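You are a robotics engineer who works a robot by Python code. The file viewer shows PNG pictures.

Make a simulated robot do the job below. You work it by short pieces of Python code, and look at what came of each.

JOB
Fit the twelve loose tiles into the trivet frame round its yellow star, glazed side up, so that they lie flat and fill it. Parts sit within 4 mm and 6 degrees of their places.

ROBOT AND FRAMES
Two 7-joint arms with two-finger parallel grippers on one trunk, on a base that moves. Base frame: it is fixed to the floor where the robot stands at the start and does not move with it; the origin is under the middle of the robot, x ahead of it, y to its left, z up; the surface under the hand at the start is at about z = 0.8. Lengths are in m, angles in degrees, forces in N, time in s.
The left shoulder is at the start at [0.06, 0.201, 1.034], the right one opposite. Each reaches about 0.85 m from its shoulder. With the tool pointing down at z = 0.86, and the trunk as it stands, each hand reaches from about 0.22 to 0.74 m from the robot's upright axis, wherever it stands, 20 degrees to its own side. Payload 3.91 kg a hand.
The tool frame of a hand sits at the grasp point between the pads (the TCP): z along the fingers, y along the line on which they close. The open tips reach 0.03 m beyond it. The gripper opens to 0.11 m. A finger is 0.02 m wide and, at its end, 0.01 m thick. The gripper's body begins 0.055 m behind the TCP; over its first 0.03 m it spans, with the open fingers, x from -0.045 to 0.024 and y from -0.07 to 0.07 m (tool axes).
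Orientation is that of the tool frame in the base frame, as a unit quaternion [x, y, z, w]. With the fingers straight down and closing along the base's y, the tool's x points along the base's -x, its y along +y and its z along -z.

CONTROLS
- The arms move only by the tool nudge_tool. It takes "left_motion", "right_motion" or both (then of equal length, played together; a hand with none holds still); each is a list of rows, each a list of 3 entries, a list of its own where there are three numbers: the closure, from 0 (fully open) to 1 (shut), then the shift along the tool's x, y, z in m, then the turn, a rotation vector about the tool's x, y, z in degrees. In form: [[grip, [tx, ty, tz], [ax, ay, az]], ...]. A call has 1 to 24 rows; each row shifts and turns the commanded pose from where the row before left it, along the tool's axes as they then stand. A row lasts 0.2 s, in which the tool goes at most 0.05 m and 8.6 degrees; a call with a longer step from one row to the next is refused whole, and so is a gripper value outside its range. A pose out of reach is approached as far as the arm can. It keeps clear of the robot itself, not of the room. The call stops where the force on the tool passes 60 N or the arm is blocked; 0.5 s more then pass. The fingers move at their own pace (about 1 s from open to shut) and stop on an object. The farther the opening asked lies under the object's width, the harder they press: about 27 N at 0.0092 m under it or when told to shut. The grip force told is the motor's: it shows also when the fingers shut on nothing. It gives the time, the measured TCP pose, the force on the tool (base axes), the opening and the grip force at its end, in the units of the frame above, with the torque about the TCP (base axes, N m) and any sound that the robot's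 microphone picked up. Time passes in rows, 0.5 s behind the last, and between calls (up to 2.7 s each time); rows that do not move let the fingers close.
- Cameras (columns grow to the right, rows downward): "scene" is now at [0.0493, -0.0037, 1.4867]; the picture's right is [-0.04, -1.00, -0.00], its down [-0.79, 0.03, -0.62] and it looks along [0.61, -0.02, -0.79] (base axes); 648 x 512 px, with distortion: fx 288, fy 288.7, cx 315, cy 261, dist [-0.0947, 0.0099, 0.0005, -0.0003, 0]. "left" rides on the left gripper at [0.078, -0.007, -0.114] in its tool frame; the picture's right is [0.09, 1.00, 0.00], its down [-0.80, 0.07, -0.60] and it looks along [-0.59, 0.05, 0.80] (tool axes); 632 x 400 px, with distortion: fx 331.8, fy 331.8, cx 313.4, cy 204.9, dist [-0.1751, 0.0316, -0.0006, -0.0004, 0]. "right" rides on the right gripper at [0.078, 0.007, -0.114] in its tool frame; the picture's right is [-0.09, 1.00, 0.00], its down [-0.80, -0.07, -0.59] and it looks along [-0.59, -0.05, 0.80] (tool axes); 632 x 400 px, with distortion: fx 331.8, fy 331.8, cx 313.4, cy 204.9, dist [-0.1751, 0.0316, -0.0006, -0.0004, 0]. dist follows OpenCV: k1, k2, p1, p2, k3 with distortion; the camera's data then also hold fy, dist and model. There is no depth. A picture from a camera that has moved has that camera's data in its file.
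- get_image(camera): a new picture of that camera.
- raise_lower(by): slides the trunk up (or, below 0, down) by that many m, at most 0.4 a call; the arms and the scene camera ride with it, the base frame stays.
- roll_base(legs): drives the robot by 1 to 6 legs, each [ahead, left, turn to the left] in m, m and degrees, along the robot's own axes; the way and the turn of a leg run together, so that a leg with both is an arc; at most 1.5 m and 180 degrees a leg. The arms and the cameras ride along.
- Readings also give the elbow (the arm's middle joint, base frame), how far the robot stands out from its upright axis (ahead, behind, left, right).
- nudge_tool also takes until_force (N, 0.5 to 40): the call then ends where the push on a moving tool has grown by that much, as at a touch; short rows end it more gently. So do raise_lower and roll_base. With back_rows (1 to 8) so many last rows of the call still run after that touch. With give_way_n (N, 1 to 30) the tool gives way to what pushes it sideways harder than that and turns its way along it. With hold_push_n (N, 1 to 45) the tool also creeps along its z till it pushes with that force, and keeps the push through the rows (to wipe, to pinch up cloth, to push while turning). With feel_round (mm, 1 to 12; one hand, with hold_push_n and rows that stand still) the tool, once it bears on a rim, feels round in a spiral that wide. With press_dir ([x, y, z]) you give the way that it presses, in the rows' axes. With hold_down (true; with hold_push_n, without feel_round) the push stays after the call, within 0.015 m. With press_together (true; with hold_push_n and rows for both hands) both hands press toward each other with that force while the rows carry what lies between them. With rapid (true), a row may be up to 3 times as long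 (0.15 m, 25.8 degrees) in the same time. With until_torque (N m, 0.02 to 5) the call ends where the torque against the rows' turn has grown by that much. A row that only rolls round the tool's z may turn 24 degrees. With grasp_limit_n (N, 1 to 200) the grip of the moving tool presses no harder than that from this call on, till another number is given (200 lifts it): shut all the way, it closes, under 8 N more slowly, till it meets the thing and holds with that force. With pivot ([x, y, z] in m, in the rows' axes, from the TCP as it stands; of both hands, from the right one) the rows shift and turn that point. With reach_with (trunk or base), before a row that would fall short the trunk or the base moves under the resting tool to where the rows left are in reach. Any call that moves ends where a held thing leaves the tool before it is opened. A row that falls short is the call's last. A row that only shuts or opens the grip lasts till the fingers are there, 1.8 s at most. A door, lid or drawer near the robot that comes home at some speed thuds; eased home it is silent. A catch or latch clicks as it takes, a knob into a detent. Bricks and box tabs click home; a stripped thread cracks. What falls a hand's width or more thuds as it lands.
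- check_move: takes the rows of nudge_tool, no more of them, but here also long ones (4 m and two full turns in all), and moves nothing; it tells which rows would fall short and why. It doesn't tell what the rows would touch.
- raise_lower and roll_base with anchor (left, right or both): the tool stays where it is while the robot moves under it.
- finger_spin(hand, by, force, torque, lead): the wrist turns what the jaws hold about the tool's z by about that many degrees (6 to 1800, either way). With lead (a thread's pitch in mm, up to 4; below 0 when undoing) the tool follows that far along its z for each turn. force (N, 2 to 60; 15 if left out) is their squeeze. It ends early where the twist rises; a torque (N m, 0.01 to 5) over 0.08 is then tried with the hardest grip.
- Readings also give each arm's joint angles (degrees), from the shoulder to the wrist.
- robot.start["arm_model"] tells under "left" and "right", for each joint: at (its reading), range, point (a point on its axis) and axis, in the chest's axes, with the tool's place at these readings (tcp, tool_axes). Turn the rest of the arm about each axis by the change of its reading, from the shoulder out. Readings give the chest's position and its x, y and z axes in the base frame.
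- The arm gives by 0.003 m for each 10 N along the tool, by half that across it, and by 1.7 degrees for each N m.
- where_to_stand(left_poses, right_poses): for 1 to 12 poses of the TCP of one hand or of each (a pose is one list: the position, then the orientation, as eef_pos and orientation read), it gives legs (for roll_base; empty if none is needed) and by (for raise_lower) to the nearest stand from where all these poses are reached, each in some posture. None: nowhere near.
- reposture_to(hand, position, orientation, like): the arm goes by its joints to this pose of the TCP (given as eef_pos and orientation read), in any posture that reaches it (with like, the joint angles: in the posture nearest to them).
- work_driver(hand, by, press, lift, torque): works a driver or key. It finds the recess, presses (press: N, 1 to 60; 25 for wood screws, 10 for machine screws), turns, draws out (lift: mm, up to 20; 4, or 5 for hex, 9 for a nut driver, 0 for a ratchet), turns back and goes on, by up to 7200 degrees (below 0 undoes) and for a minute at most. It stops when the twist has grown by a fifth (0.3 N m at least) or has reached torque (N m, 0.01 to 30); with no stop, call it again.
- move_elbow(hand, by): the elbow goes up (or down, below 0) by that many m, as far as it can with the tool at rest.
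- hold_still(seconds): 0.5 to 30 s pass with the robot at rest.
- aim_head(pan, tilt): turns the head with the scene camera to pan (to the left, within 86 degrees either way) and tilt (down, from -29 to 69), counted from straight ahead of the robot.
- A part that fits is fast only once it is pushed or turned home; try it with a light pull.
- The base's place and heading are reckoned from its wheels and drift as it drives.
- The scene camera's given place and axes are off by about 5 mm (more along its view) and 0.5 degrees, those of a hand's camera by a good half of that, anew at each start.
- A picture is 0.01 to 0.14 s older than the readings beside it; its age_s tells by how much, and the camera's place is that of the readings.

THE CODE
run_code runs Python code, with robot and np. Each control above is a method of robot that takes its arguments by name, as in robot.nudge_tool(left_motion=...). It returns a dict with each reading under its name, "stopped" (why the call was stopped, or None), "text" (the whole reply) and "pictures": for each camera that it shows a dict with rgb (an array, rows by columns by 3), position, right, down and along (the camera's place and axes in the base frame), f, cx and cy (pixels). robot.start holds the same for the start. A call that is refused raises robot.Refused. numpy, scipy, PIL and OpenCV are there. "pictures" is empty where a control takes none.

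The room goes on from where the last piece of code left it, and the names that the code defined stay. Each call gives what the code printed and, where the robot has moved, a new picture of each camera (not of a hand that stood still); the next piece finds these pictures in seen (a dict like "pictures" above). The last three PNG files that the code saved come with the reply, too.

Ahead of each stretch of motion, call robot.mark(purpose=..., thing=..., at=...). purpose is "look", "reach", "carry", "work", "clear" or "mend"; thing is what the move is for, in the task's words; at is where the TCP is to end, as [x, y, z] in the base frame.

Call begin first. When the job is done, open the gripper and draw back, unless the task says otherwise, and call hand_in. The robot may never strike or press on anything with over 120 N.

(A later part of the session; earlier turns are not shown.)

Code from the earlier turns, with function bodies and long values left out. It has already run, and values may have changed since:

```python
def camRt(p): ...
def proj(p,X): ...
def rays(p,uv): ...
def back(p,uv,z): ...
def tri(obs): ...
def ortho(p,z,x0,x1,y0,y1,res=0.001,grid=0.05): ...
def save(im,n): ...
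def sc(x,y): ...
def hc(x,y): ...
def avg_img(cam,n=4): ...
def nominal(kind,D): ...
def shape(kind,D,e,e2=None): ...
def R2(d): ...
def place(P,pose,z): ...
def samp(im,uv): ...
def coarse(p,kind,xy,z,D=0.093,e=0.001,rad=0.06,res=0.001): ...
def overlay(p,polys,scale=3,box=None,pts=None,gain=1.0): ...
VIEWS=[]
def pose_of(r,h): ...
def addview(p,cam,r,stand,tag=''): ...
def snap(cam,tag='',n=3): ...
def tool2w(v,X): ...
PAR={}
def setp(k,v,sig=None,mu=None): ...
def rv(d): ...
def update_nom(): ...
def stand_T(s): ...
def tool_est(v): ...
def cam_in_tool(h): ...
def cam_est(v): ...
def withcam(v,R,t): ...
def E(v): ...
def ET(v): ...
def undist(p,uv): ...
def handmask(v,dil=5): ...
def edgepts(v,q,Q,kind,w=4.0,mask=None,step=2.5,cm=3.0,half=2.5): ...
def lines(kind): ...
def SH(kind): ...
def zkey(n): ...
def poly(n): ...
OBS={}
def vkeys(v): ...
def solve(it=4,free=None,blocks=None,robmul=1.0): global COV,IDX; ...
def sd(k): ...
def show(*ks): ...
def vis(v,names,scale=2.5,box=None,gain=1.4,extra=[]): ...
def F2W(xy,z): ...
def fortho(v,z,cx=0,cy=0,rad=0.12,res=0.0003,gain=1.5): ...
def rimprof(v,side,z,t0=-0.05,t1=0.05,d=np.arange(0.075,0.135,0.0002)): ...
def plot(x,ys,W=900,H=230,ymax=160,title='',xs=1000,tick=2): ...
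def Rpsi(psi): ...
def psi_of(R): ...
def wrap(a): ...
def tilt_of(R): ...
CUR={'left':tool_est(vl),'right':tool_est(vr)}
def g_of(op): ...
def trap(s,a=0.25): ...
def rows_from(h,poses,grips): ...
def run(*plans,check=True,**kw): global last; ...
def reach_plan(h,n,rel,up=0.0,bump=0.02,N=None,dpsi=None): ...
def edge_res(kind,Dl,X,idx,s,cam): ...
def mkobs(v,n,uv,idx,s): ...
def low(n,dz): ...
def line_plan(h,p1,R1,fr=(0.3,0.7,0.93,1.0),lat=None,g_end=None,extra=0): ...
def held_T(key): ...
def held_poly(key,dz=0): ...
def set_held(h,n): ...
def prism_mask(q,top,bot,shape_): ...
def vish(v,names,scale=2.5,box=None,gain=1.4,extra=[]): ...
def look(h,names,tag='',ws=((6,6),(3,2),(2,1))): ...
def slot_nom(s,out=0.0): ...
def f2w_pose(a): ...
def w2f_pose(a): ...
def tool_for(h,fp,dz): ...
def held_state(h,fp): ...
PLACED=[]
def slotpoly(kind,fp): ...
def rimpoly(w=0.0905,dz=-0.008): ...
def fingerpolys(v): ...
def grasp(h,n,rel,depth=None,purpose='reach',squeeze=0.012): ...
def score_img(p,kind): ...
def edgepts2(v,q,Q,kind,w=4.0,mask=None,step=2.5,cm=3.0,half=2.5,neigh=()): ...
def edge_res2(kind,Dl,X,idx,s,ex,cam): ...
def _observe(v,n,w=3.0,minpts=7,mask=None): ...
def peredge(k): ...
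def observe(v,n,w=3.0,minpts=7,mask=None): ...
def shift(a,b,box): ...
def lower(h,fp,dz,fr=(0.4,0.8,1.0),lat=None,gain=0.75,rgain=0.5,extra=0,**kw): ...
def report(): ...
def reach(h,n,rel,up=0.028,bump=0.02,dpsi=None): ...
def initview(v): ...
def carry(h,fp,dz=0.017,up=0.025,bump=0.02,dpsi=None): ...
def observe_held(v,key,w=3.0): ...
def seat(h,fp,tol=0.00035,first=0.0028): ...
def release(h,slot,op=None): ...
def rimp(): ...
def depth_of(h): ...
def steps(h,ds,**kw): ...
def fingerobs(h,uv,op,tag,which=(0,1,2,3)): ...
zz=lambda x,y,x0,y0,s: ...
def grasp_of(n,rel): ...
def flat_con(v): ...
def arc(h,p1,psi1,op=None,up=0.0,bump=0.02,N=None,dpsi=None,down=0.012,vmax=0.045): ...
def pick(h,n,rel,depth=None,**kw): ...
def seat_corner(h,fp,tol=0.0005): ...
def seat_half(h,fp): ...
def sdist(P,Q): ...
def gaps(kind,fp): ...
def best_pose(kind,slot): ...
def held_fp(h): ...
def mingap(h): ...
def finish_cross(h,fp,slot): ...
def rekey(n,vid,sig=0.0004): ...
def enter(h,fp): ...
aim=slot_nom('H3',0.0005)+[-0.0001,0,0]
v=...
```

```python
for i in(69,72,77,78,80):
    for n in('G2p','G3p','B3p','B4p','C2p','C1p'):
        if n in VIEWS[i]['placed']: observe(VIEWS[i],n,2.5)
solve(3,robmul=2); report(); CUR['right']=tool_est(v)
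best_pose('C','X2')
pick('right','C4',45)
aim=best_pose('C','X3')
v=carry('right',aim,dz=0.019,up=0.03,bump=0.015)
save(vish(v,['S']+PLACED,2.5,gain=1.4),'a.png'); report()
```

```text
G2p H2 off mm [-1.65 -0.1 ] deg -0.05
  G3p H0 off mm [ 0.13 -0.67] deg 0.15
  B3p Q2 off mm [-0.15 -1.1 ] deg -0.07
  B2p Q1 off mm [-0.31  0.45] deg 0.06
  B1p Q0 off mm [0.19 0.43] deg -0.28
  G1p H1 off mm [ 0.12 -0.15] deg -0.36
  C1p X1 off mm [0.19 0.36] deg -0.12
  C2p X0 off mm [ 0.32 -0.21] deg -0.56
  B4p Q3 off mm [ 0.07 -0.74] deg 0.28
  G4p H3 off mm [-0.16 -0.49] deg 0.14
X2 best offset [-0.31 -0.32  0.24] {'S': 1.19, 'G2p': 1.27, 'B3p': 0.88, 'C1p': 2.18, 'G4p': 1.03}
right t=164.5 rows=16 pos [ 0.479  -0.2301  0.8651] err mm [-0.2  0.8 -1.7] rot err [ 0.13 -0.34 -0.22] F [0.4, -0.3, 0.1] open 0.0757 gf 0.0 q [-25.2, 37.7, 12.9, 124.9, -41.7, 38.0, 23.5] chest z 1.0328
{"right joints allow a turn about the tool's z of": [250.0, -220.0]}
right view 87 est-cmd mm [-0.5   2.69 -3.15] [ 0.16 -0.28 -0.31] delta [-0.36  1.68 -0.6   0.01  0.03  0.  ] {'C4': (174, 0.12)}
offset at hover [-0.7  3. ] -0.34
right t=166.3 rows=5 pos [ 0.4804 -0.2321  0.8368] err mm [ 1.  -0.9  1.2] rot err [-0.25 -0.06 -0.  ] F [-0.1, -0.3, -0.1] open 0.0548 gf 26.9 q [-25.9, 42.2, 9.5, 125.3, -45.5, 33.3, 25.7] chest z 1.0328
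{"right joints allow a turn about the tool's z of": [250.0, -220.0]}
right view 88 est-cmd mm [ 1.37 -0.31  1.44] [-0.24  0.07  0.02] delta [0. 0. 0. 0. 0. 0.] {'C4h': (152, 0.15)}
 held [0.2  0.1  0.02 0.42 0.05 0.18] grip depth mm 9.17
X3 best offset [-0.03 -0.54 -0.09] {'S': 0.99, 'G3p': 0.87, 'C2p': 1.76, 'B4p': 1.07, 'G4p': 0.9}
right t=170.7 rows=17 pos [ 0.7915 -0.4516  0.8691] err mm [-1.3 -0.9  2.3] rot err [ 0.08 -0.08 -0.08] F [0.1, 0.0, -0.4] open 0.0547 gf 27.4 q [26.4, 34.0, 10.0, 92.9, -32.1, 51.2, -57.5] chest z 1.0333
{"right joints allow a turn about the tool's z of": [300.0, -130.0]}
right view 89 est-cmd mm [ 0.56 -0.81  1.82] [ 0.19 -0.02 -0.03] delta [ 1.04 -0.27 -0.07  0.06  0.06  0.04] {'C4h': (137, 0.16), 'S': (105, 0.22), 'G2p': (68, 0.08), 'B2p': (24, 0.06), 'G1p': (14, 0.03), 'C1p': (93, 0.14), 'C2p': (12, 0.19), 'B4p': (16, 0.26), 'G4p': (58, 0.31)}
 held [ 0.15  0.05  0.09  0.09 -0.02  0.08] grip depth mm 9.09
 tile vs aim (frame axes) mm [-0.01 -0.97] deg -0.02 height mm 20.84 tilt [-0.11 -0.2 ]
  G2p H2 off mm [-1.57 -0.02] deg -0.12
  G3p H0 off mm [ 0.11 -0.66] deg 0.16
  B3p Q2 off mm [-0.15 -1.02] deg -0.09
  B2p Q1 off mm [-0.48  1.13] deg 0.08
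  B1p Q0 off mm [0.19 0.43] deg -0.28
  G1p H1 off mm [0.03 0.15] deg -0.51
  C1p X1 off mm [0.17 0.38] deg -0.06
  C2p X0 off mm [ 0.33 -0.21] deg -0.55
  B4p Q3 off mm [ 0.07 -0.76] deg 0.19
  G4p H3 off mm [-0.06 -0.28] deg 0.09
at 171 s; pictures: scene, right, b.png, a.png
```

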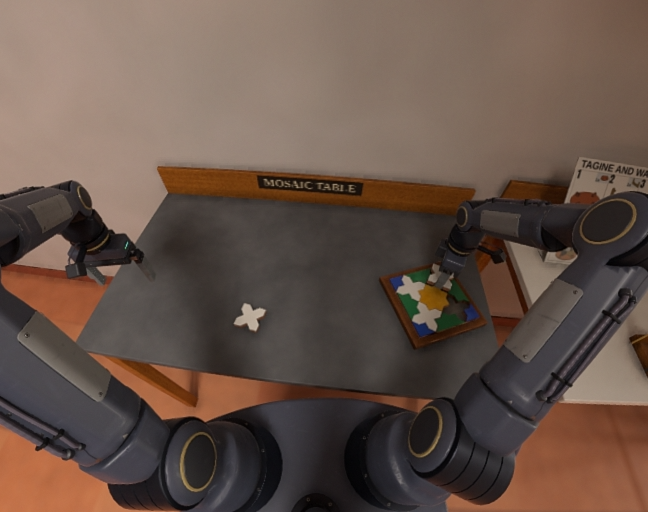

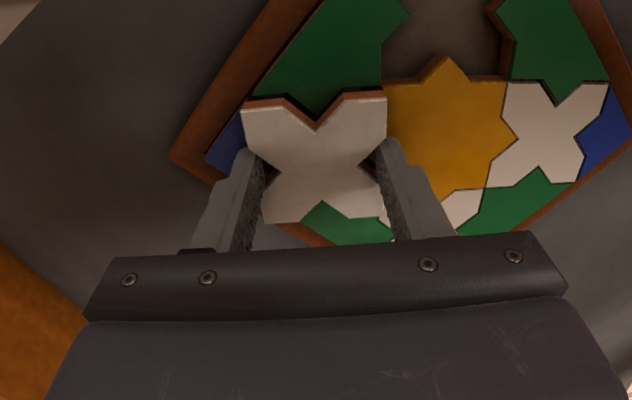

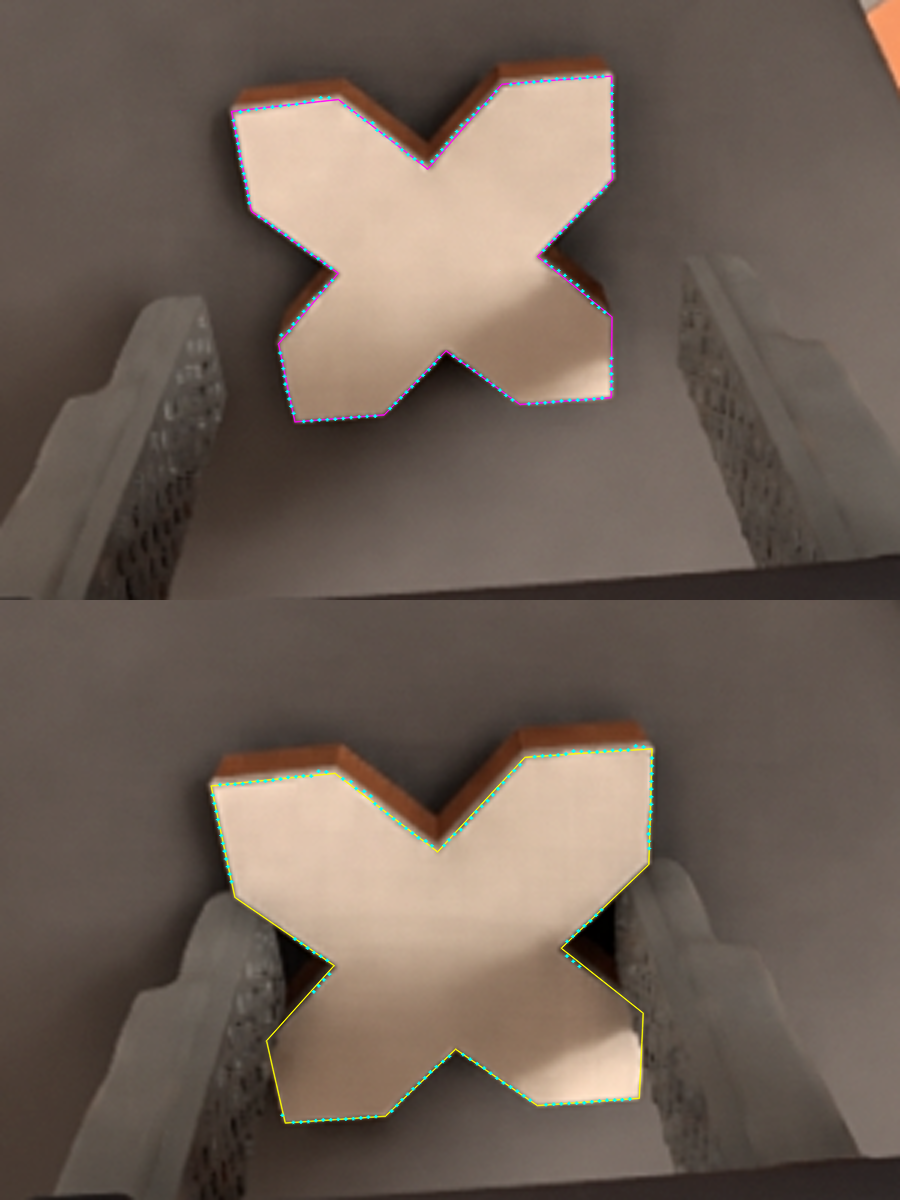

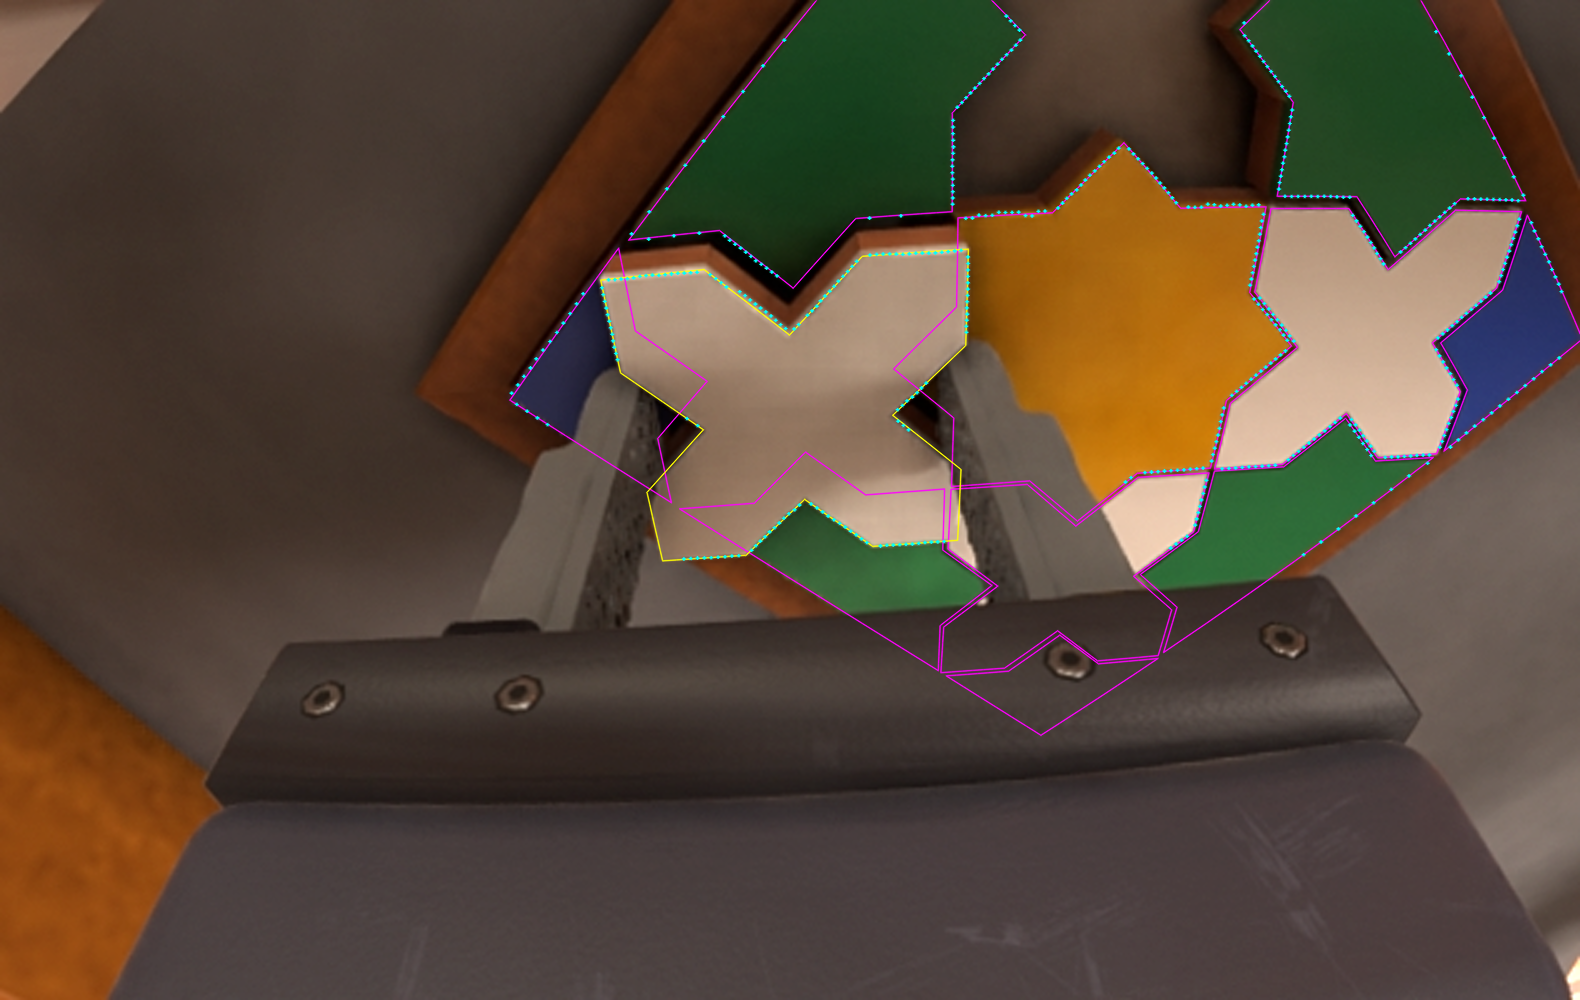

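```python
rekey('G4p',89); solve(3); CUR['right']=tool_est(v); print({k[1]:round(float(np.median(abs(o['f']()))),2) for k,o in OBS.items() if k[0]==89}); report()
aim=best_pose('C','X3'); held_state('right',aim)
v=enter('right',aim)
if v['ok']: v=release('right','X3')
save(vish(v,['S']+PLACED,3.2,(130,0,632,270),gain=1.5),'a.png')
```

```text
{'C4h': 0.16, 'S': 0.18, 'G2p': 0.1, 'B2p': 0.06, 'G1p': 0.03, 'C1p': 0.13, 'C2p': 0.16, 'B4p': 0.22, 'G4p': 0.14}
  G2p H2 off mm [-1.55 -0.  ] deg -0.12
  G3p H0 off mm [ 0.12 -0.65] deg 0.16
  B3p Q2 off mm [-0.15 -1.04] deg -0.08
  B2p Q1 off mm [-0.45  1.06] deg 0.09
  B1p Q0 off mm [0.19 0.43] deg -0.28
  G1p H1 off mm [0.02 0.08] deg -0.49
  C1p X1 off mm [0.17 0.37] deg -0.05
  C2p X0 off mm [ 0.33 -0.2 ] deg -0.54
  B4p Q3 off mm [ 0.09 -0.77] deg 0.19
  G4p H3 off mm [ 0.08 -0.03] deg 0.25
X3 best offset [ 0.1  -0.29 -0.06] {'S': 1.11, 'G3p': 0.62, 'C2p': 1.52, 'B4p': 0.96, 'G4p': 0.6}
 tile vs aim (frame axes) mm [-0.09 -1.01] deg -0.02 height mm 20.74 tilt [-0.12 -0.16]
right t=171.7 rows=4 pos [ 0.792  -0.4508  0.8622] err mm [-0.8 -0.  -1.1] rot err [ 0.05 -0.14 -0.11] F [0.5, -0.1, -1.0] open 0.0547 gf 27.0 q [26.3, 34.5, 9.8, 93.1, -32.3, 50.4, -57.2] chest z 1.0333
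{"right joints allow a turn about the tool's z of": [300.0, -130.0]}
right view 90 est-cmd mm [-0.09  0.07 -0.18] [ 0.07 -0.12  0.01] delta [ 0.37 -0.06  0.5  -0.03  0.03  0.12] {'C4h': (151, 0.16), 'S': (107, 0.12), 'G2p': (69, 0.1), 'B2p': (18, 0.05), 'G1p': (14, 0.04), 'C1p': (93, 0.13), 'C2p': (13, 0.11), 'B4p': (16, 0.13), 'G4p': (41, 0.16)}
 held [0.15 0.04 0.03 0.08 0.03 0.08] grip depth mm 9.15
 tile vs aim (frame axes) mm [ 0.01 -0.12] deg 0.0 height mm 15.39 tilt [-0.14 -0.06]
 gaps {'S': 1.16, 'G3p': 0.75, 'C2p': 1.66, 'B4p': 0.92, 'G4p': 0.46}
right t=172.6 rows=4 pos [ 0.7935 -0.4521  0.8578] err mm [ 0.9 -1.6 -1.1] rot err [ 0.01 -0.08 -0.1 ] F [0.1, -0.2, -0.2] open 0.0547 gf 26.9 q [26.4, 35.0, 9.6, 93.2, -32.6, 49.9, -57.0] chest z 1.0333
{"right joints allow a turn about the tool's z of": [300.0, -130.0]}
right view 91 est-cmd mm [-0.07 -0.26 -0.21] [ 0.05 -0.05 -0.01] delta [-0.25  0.7   0.5  -0.02  0.07  0.02] {'C4h': (137, 0.14), 'S': (108, 0.15), 'G2p': (71, 0.09), 'B2p': (13, 0.05), 'G1p': (13, 0.02), 'C1p': (96, 0.16), 'C2p': (11, 0.08), 'B4p': (17, 0.11), 'G4p': (43, 0.13)}
 held [ 0.16  0.04 -0.02  0.09  0.04  0.09] grip depth mm 9.19
 tile vs aim (frame axes) mm [-0.21 -0.2 ] deg -0.01 height mm 11.02 tilt [-0.15 -0.08]
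 gaps {'S': 0.95, 'G3p': 0.85, 'C2p': 1.71, 'B4p': 1.14, 'G4p': 0.36}
[0.0, 0.02, -0.02]
right t=173.4 rows=1 pos [ 0.7928 -0.4504  0.8581] err mm [ 0.2  0.5 -0.6] rot err [-0.05 -0.02 -0.09] F [-0.3, 0.3, 0.4] open 0.0656 gf 0.1 q [26.3, 35.1, 9.6, 93.0, -32.5, 50.1, -57.0] chest z 1.0333
{'left_mean force': [0.04, -0.05, 0.15], 'right_mean force': [0.28, -0.14, -0.03], "right joints allow a turn about the tool's z of": [300.0, -130.0]}
right view 92 est-cmd mm [0.74 0.4  0.1 ] [-0.05  0.11 -0.  ] delta [ 0.74 -0.27  0.26 -0.    0.15 -0.03] {'S': (116, 0.2), 'G2p': (71, 0.08), 'G3p': (13, 0.04), 'B2p': (12, 0.05), 'G1p': (13, 0.08), 'C1p': (96, 0.16), 'C2p': (10, 0.11), 'B4p': (25, 0.29), 'G4p': (100, 0.11), 'C4p': (113, 0.1)}
  G2p H2 off mm [-1.52  0.07] deg -0.08
  G3p H0 off mm [ 0.1  -0.64] deg 0.16
  B3p Q2 off mm [-0.11 -1.  ] deg -0.07
  B2p Q1 off mm [-0.44  1.11] deg 0.06
  B1p Q0 off mm [0.19 0.43] deg -0.28
  G1p H1 off mm [-0.03  0.11] deg -0.53
  C1p X1 off mm [0.12 0.42] deg -0.02
  C2p X0 off mm [ 0.32 -0.22] deg -0.52
  B4p Q3 off mm [ 0.08 -0.69] deg 0.17
  G4p H3 off mm [ 0.01 -0.06] deg 0.12
  C4p X3 off mm [ 0.72 -0.61] deg 0.06
at 173 s; pictures: scene, right, a.png
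```

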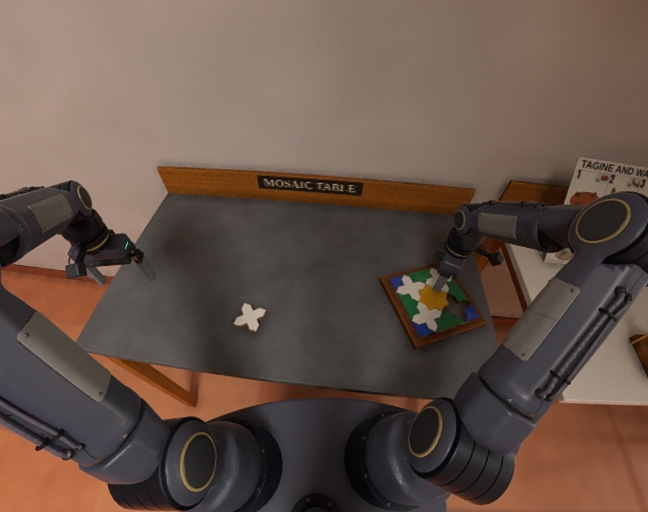

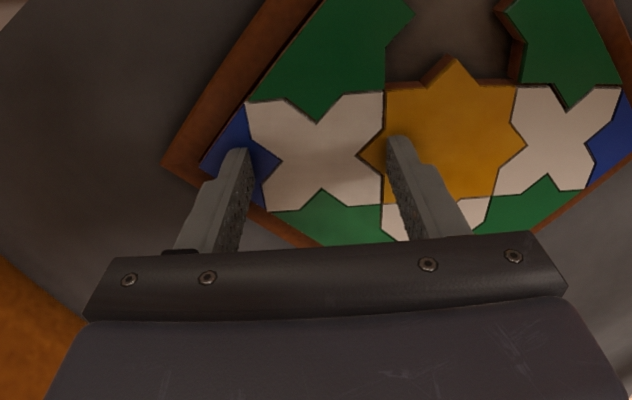

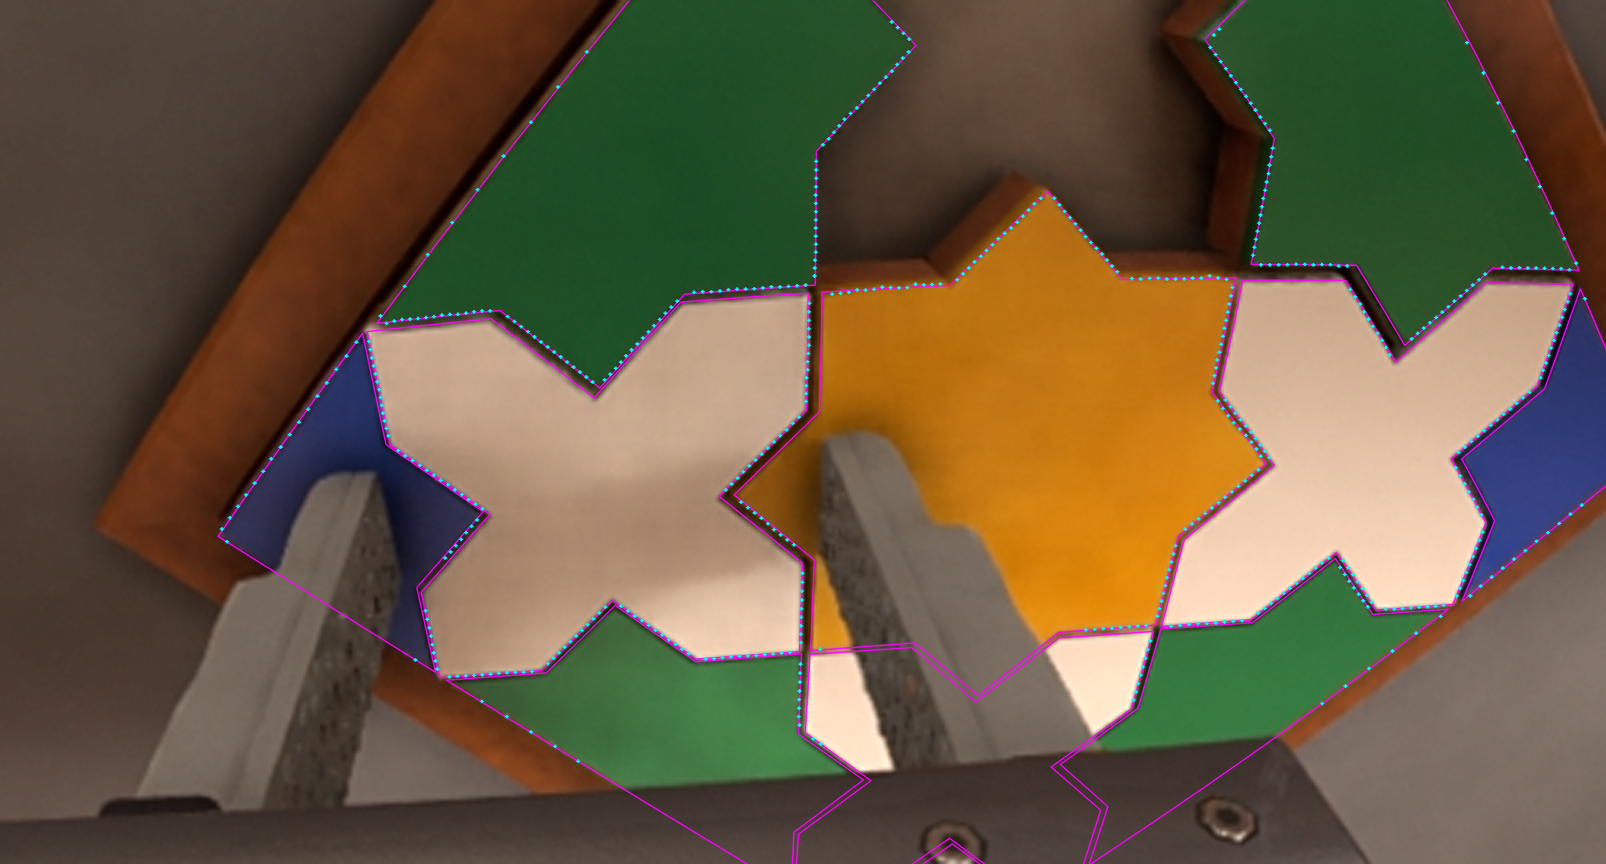

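```python
pick('right','C3',45,up=0.018)
aim=best_pose('C','X2')
v=carry('right',aim,dz=0.019,up=0.028,bump=0.015)
save(vish(v,['S']+PLACED,2.5,gain=1.4),'a.png'); report()
```

```text
right t=178.5 rows=20 pos [ 0.4715 -0.0322  0.8658] err mm [-0.1 -0.5 -1. ] rot err [-0.23 -0.26 -0.04] F [0.6, -0.3, 0.2] open 0.0755 gf 0.0 q [-34.5, 62.1, 18.2, 83.8, -36.8, 57.1, 2.2] chest z 1.0326
{"right joints allow a turn about the tool's z of": [230.0, -190.0]}
right view 93 est-cmd mm [-1.21  0.72 -2.86] [-0.15 -0.11 -0.13] delta [-0.37  1.45 -1.14  0.05  0.05 -0.02] {'C3': (178, 0.13)}
offset at hover [-1.2  0.8] -0.16
right t=180.1 rows=5 pos [ 0.4725 -0.034   0.8377] err mm [ 0.9 -2.3  2.1] rot err [-0.24 -0.1   0.33] F [0.0, 0.9, -0.3] open 0.0549 gf 26.9 q [-34.3, 64.9, 16.9, 84.2, -38.1, 53.9, 2.5] chest z 1.0326
{"right joints allow a turn about the tool's z of": [230.0, -190.0]}
right view 94 est-cmd mm [ 0.38 -1.87  1.39] [-0.29 -0.24  0.34] delta [0. 0. 0. 0. 0. 0.] {'C3h': (141, 0.12)}
 held [ 0.23  0.09  0.45  0.11 -0.12  0.14] grip depth mm 8.72
X2 best offset [-0.27 -0.14  0.29] {'S': 0.98, 'G2p': 1.27, 'B3p': 0.89, 'C1p': 2.06, 'G4p': 1.05, 'C4p': 2.52}
right t=185.6 rows=22 pos [ 0.7253 -0.5107  0.8645] err mm [-0.4  0.4 -2.7] rot err [0.01 0.49 0.05] F [0.5, -0.1, -1.4] open 0.0545 gf 26.7 q [32.4, 23.7, 7.1, 108.6, -31.0, 43.4, -63.5] chest z 1.032
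{"right joints allow a turn about the tool's z of": [310.0, -120.0]}
right view 95 est-cmd mm [-1.63 -0.65 -1.61] [0.07 0.49 0.01] delta [-1.09 -0.32  0.62  0.05 -0.02 -0.03] {'C3h': (147, 0.16), 'G2p': (24, 0.08), 'B3p': (44, 0.19), 'B2p': (14, 0.06), 'C1p': (14, 0.25), 'B4p': (14, 0.13), 'G4p': (24, 0.18), 'C4p': (12, 0.06)}
 held [ 0.15  0.06  0.54 -0.17 -0.14  0.01] grip depth mm 8.63
 tile vs aim (frame axes) mm [-1.69  0.85] deg 0.07 height mm 17.38 tilt [ 0.65 -0.21]
  G2p H2 off mm [-1.52  0.07] deg -0.06
  G3p H0 off mm [ 0.09 -0.65] deg 0.15
  B3p Q2 off mm [-0.06 -0.94] deg -0.08
  B2p Q1 off mm [-0.53  1.15] deg 0.11
  B1p Q0 off mm [0.19 0.43] deg -0.28
  G1p H1 off mm [-0.04  0.14] deg -0.54
  C1p X1 off mm [0.11 0.42] deg -0.03
  C2p X0 off mm [ 0.32 -0.22] deg -0.52
  B4p Q3 off mm [ 0.06 -0.71] deg 0.16
  G4p H3 off mm [ 0.   -0.09] deg 0.11
  C4p X3 off mm [ 0.71 -0.63] deg 0.05
at 186 s; pictures: scene, right, b.png, a.png
```

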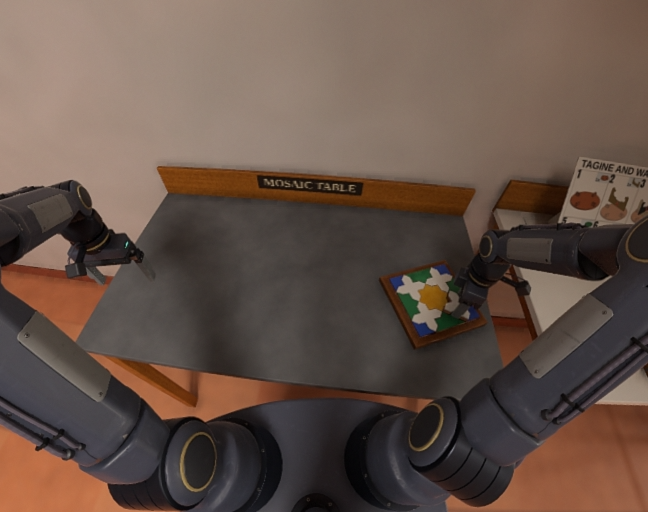

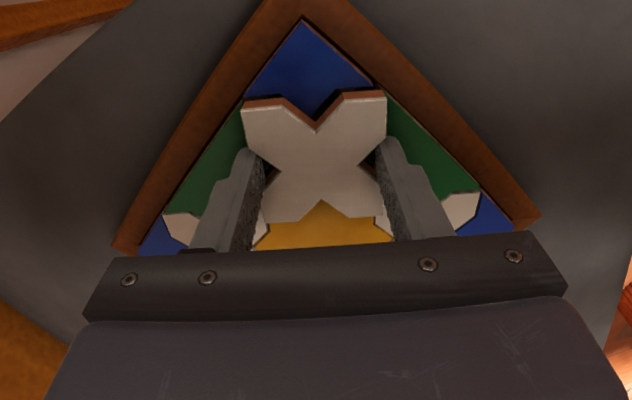

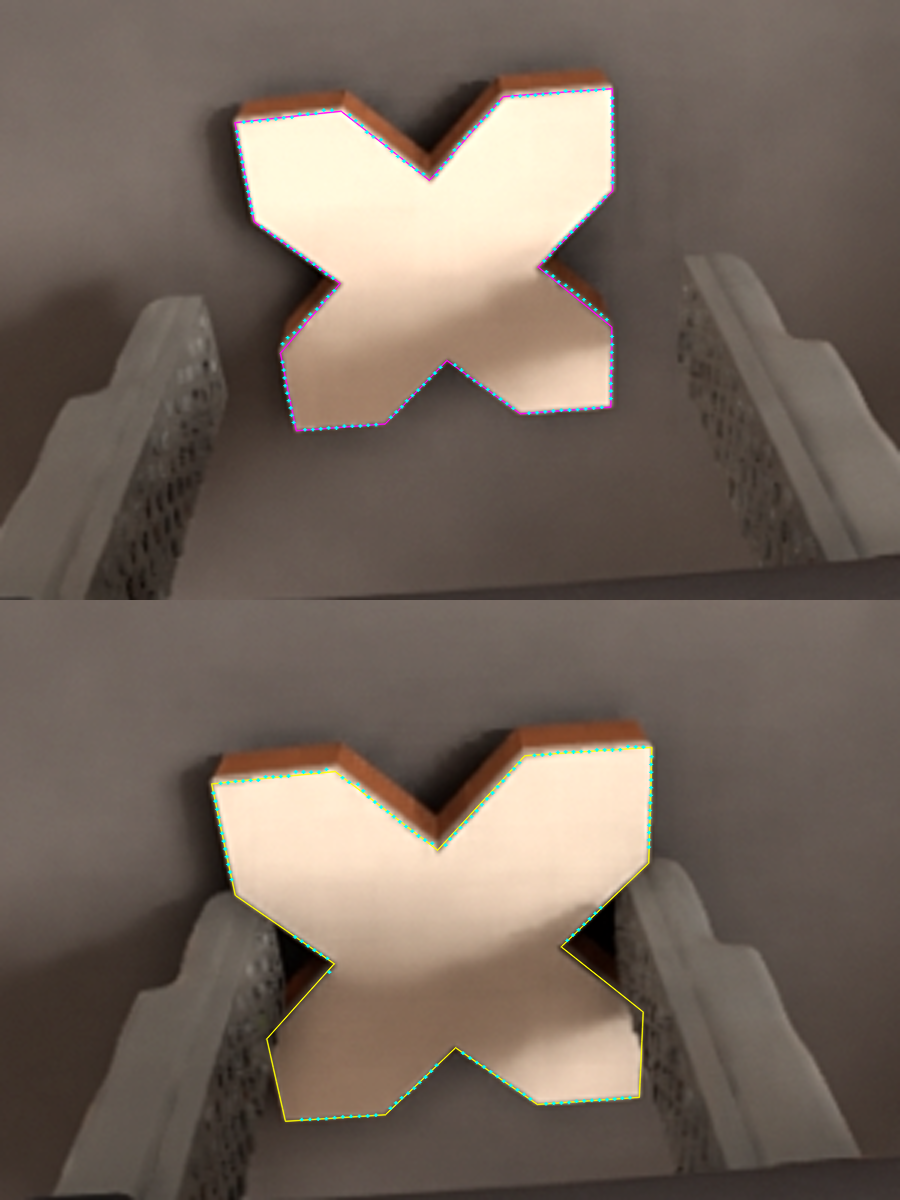

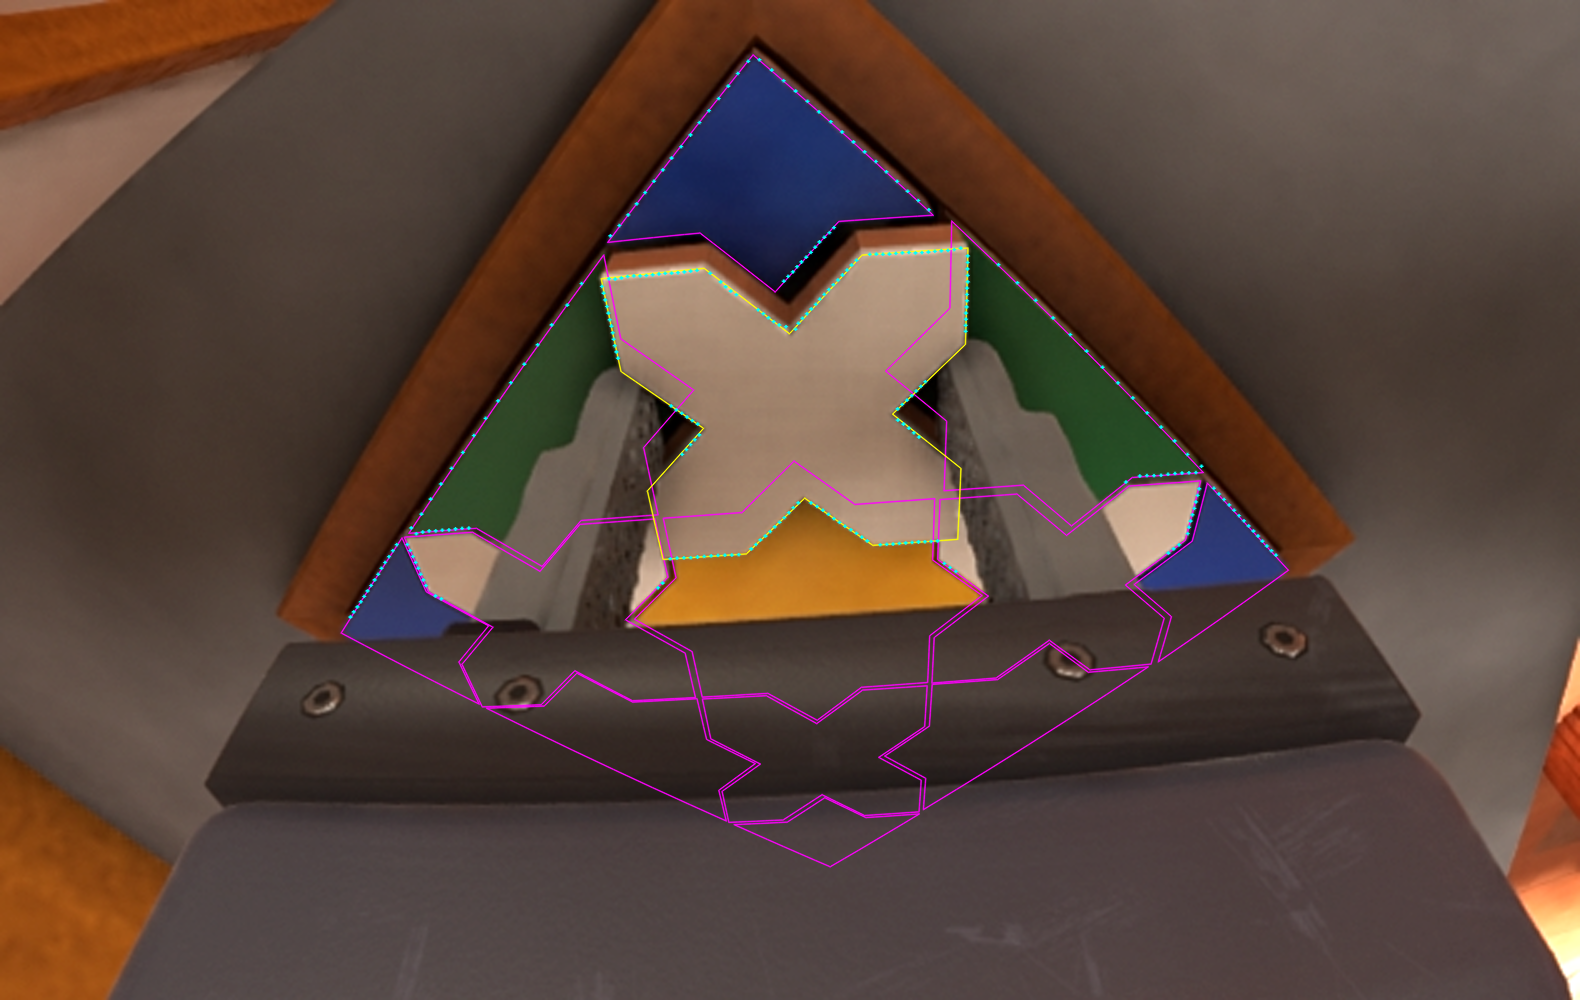

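```python
aim=best_pose('C','X2')
v=enter('right',aim)
if v['ok']: v=release('right','X2')
save(vish(v,['S']+PLACED,3.5,(100,0,550,270),gain=1.5),'a.png')
```

```text
X2 best offset [-0.24 -0.15  0.26] {'S': 1.01, 'G2p': 1.28, 'B3p': 0.87, 'C1p': 2.06, 'G4p': 1.06, 'C4p': 2.47}
right t=186.5 rows=4 pos [ 0.7248 -0.5102  0.8636] err mm [-0.6  1.1 -0.1] rot err [0.34 0.08 0.1 ] F [-0.5, 0.1, -0.1] open 0.0545 gf 26.1 q [32.5, 24.0, 7.0, 108.6, -31.1, 42.6, -63.4] chest z 1.032
{"right joints allow a turn about the tool's z of": [310.0, -120.0]}
right view 96 est-cmd mm [ 0.2   0.02 -0.13] [0.33 0.05 0.03] delta [ 0.44 -0.44  0.38  0.02 -0.02  0.06] {'C3h': (145, 0.15), 'G2p': (28, 0.15), 'B3p': (31, 0.13), 'B2p': (13, 0.1), 'C1p': (13, 0.09), 'B4p': (14, 0.15), 'G4p': (23, 0.15), 'C4p': (13, 0.07)}
 held [ 0.11  0.05  0.57 -0.18 -0.08 -0.01] grip depth mm 8.61
 tile vs aim (frame axes) mm [-0.08  0.17] deg 0.08 height mm 15.33 tilt [ 0.23 -0.32]
 gaps {'S': 0.7, 'G2p': 1.02, 'B3p': 0.8, 'C1p': 1.84, 'G4p': 1.14, 'C4p': 2.65}
right t=187.4 rows=4 pos [ 0.7256 -0.5108  0.8581] err mm [-0.1  0.6 -0.8] rot err [-0.35 -0.03  0.11] F [0.1, 0.2, 0.3] open 0.0545 gf 27.3 q [32.0, 24.5, 6.4, 108.9, -32.2, 41.9, -62.4] chest z 1.032
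{"right joints allow a turn about the tool's z of": [310.0, -130.0]}
right view 97 est-cmd mm [-0.61  0.07  0.18] [-0.39 -0.06  0.07] delta [-0.19 -0.11  0.94  0.03 -0.04  0.01] {'C3h': (139, 0.14), 'G2p': (27, 0.15), 'B3p': (30, 0.16), 'B2p': (10, 0.05), 'C1p': (10, 0.11), 'B4p': (12, 0.16), 'G4p': (24, 0.15), 'C4p': (11, 0.08)}
 held [ 0.12  0.05  0.55 -0.2  -0.05 -0.02] grip depth mm 8.63
 tile vs aim (frame axes) mm [-0.52  0.41] deg 0.11 height mm 10.82 tilt [0.1  0.23]
 gaps {'S': 0.56, 'G2p': 0.91, 'B3p': 0.28, 'C1p': 1.99, 'G4p': 1.49, 'C4p': 3.17}
[0.02, 0.0, 0.0]
right t=188.7 rows=1 pos [ 0.7254 -0.5109  0.858 ] err mm [ 0.3  0.4 -1.1] rot err [ 0.04 -0.14 -0.28] F [0.0, 0.6, -0.3] open 0.0657 gf 0.1 q [32.1, 24.4, 6.4, 109.1, -32.1, 41.6, -62.2] chest z 1.0319
{'left_mean force': [0.24, -0.15, 0.02], 'right_mean force': [-0.02, -0.05, 0.27], "right joints allow a turn about the tool's z of": [310.0, -130.0]}
right view 98 est-cmd mm [-0.01 -0.05 -0.46] [ 0.16 -0.06 -0.22] delta [ 0.28 -0.57  0.09  0.07  0.08  0.08] {'S': (16, 0.13), 'G2p': (33, 0.95), 'B3p': (87, 0.19), 'B2p': (10, 0.06), 'C1p': (8, 0.06), 'B4p': (12, 0.14), 'G4p': (31, 0.09), 'C3p': (114, 0.09)}
  G2p H2 off mm [-1.51  0.06] deg -0.03
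  G3p H0 off mm [ 0.08 -0.67] deg 0.14
  B3p Q2 off mm [-0.02 -0.88] deg 0.01
  B2p Q1 off mm [-0.51  1.2 ] deg 0.03
  B1p Q0 off mm [0.19 0.43] deg -0.28
  G1p H1 off mm [-0.05  0.16] deg -0.54
  C1p X1 off mm [0.1  0.42] deg -0.03
  C2p X0 off mm [ 0.31 -0.23] deg -0.52
  B4p Q3 off mm [ 0.05 -0.74] deg 0.13
  G4p H3 off mm [-0.01 -0.11] deg 0.09
  C4p X3 off mm [ 0.68 -0.64] deg 0.03
  C3p X2 off mm [-0.53  0.06] deg 0.19
at 189 s; pictures: scene, right, a.png
```

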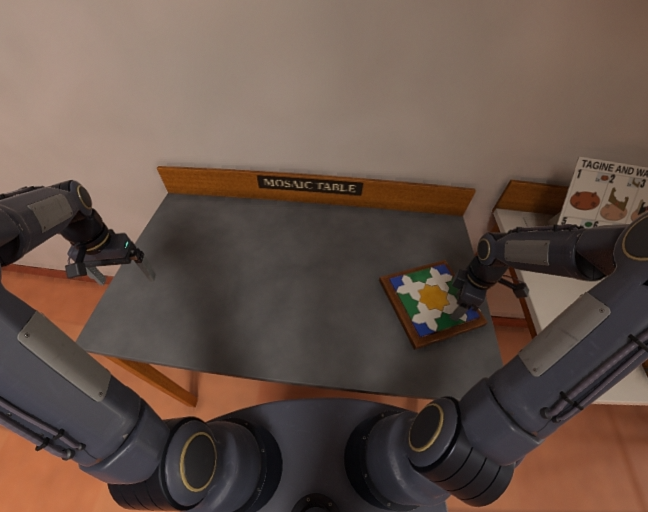

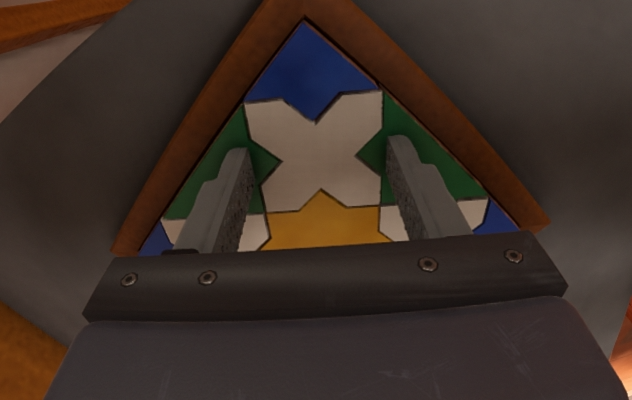

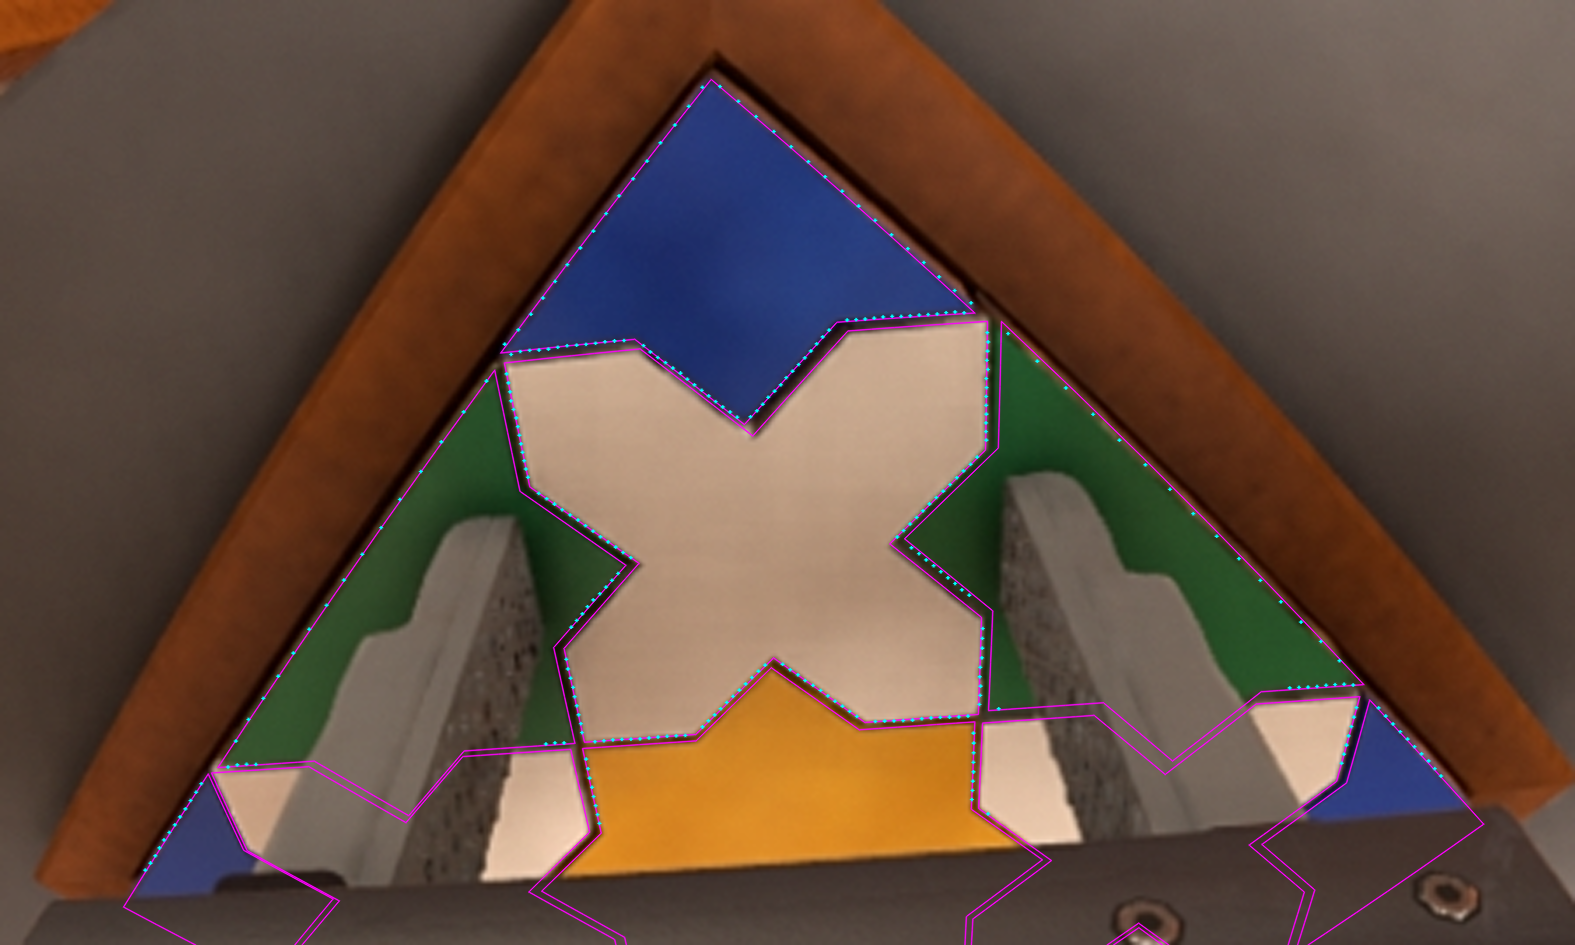

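```python
robot.mark(purpose='clear',thing='trivet frame',at=[0.715,-0.545,1.05])
r=run(arc('right',[0.715,-0.545,1.05],87,0.11,up=0.018,bump=0.0,down=0))
nid=len(VIEWS)
for n in PLACED: rekey(n,nid,0.001)
v=look('right',['S','R']+PLACED,'final'); report()
vsf=snap('scene'); initview(vsf)
print('frame pose now',PAR['S'].round(4))
save(np.hstack([fortho(v,PAR['zs'][0],gain=1.4),fortho(vsf,PAR['zs'][0],gain=1.4)]),'a.png')
save(overlay(E(vsf),[],10,(370,252,495,356),gain=1.4),'b.png')
save(overlay(E(v),[],4,(130,0,510,260),gain=1.4),'c.png')
```

```text
right t=190.7 rows=8 pos [ 0.7169 -0.5447  1.0503] err mm [1.9 0.3 0.3] rot err [ 0.16 -0.17 -0.02] F [0.3, 0.2, -0.6] open 0.1097 gf 0.1 q [32.0, 3.2, 10.0, 97.1, -19.8, 72.7, -75.9] chest z 1.032
{"right joints allow a turn about the tool's z of": [240.0, -90.0]}
right view 99 est-cmd mm [-0.34 -0.32  1.46] [ 0.27 -0.14 -0.08] delta [-0.78 -1.01  1.45  0.06  0.02  0.02] {'S': (51, 0.17), 'G2p': (55, 0.11), 'G3p': (27, 0.07), 'B3p': (52, 0.14), 'B2p': (34, 0.11), 'B1p': (20, 0.02), 'G1p': (28, 0.07), 'C1p': (47, 0.15), 'C2p': (32, 0.08), 'B4p': (25, 0.08), 'G4p': (48, 0.11), 'C4p': (47, 0.12), 'C3p': (80, 0.16)}
  G2p H2 off mm [-0.73 -0.13] deg 0.02
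  G3p H0 off mm [ 0.74 -0.23] deg 0.1
  B3p Q2 off mm [ 0.25 -0.87] deg 0.44
  B2p Q1 off mm [-0.34  1.02] deg -0.1
  B1p Q0 off mm [0.8  0.84] deg -0.34
  G1p H1 off mm [0.54 0.37] deg -0.34
  C1p X1 off mm [0.33 0.49] deg -0.02
  C2p X0 off mm [ 0.5  -0.17] deg -0.43
  B4p Q3 off mm [ 0.46 -0.92] deg -0.29
  G4p H3 off mm [ 0.32 -0.09] deg 0.06
  C4p X3 off mm [ 1.03 -0.34] deg 0.19
  C3p X2 off mm [-0.18  0.39] deg 0.26
frame pose now [ 0.7287 -0.4476 42.3905]
at 191 s; pictures: scene, right, a.png, b.png, c.png
```

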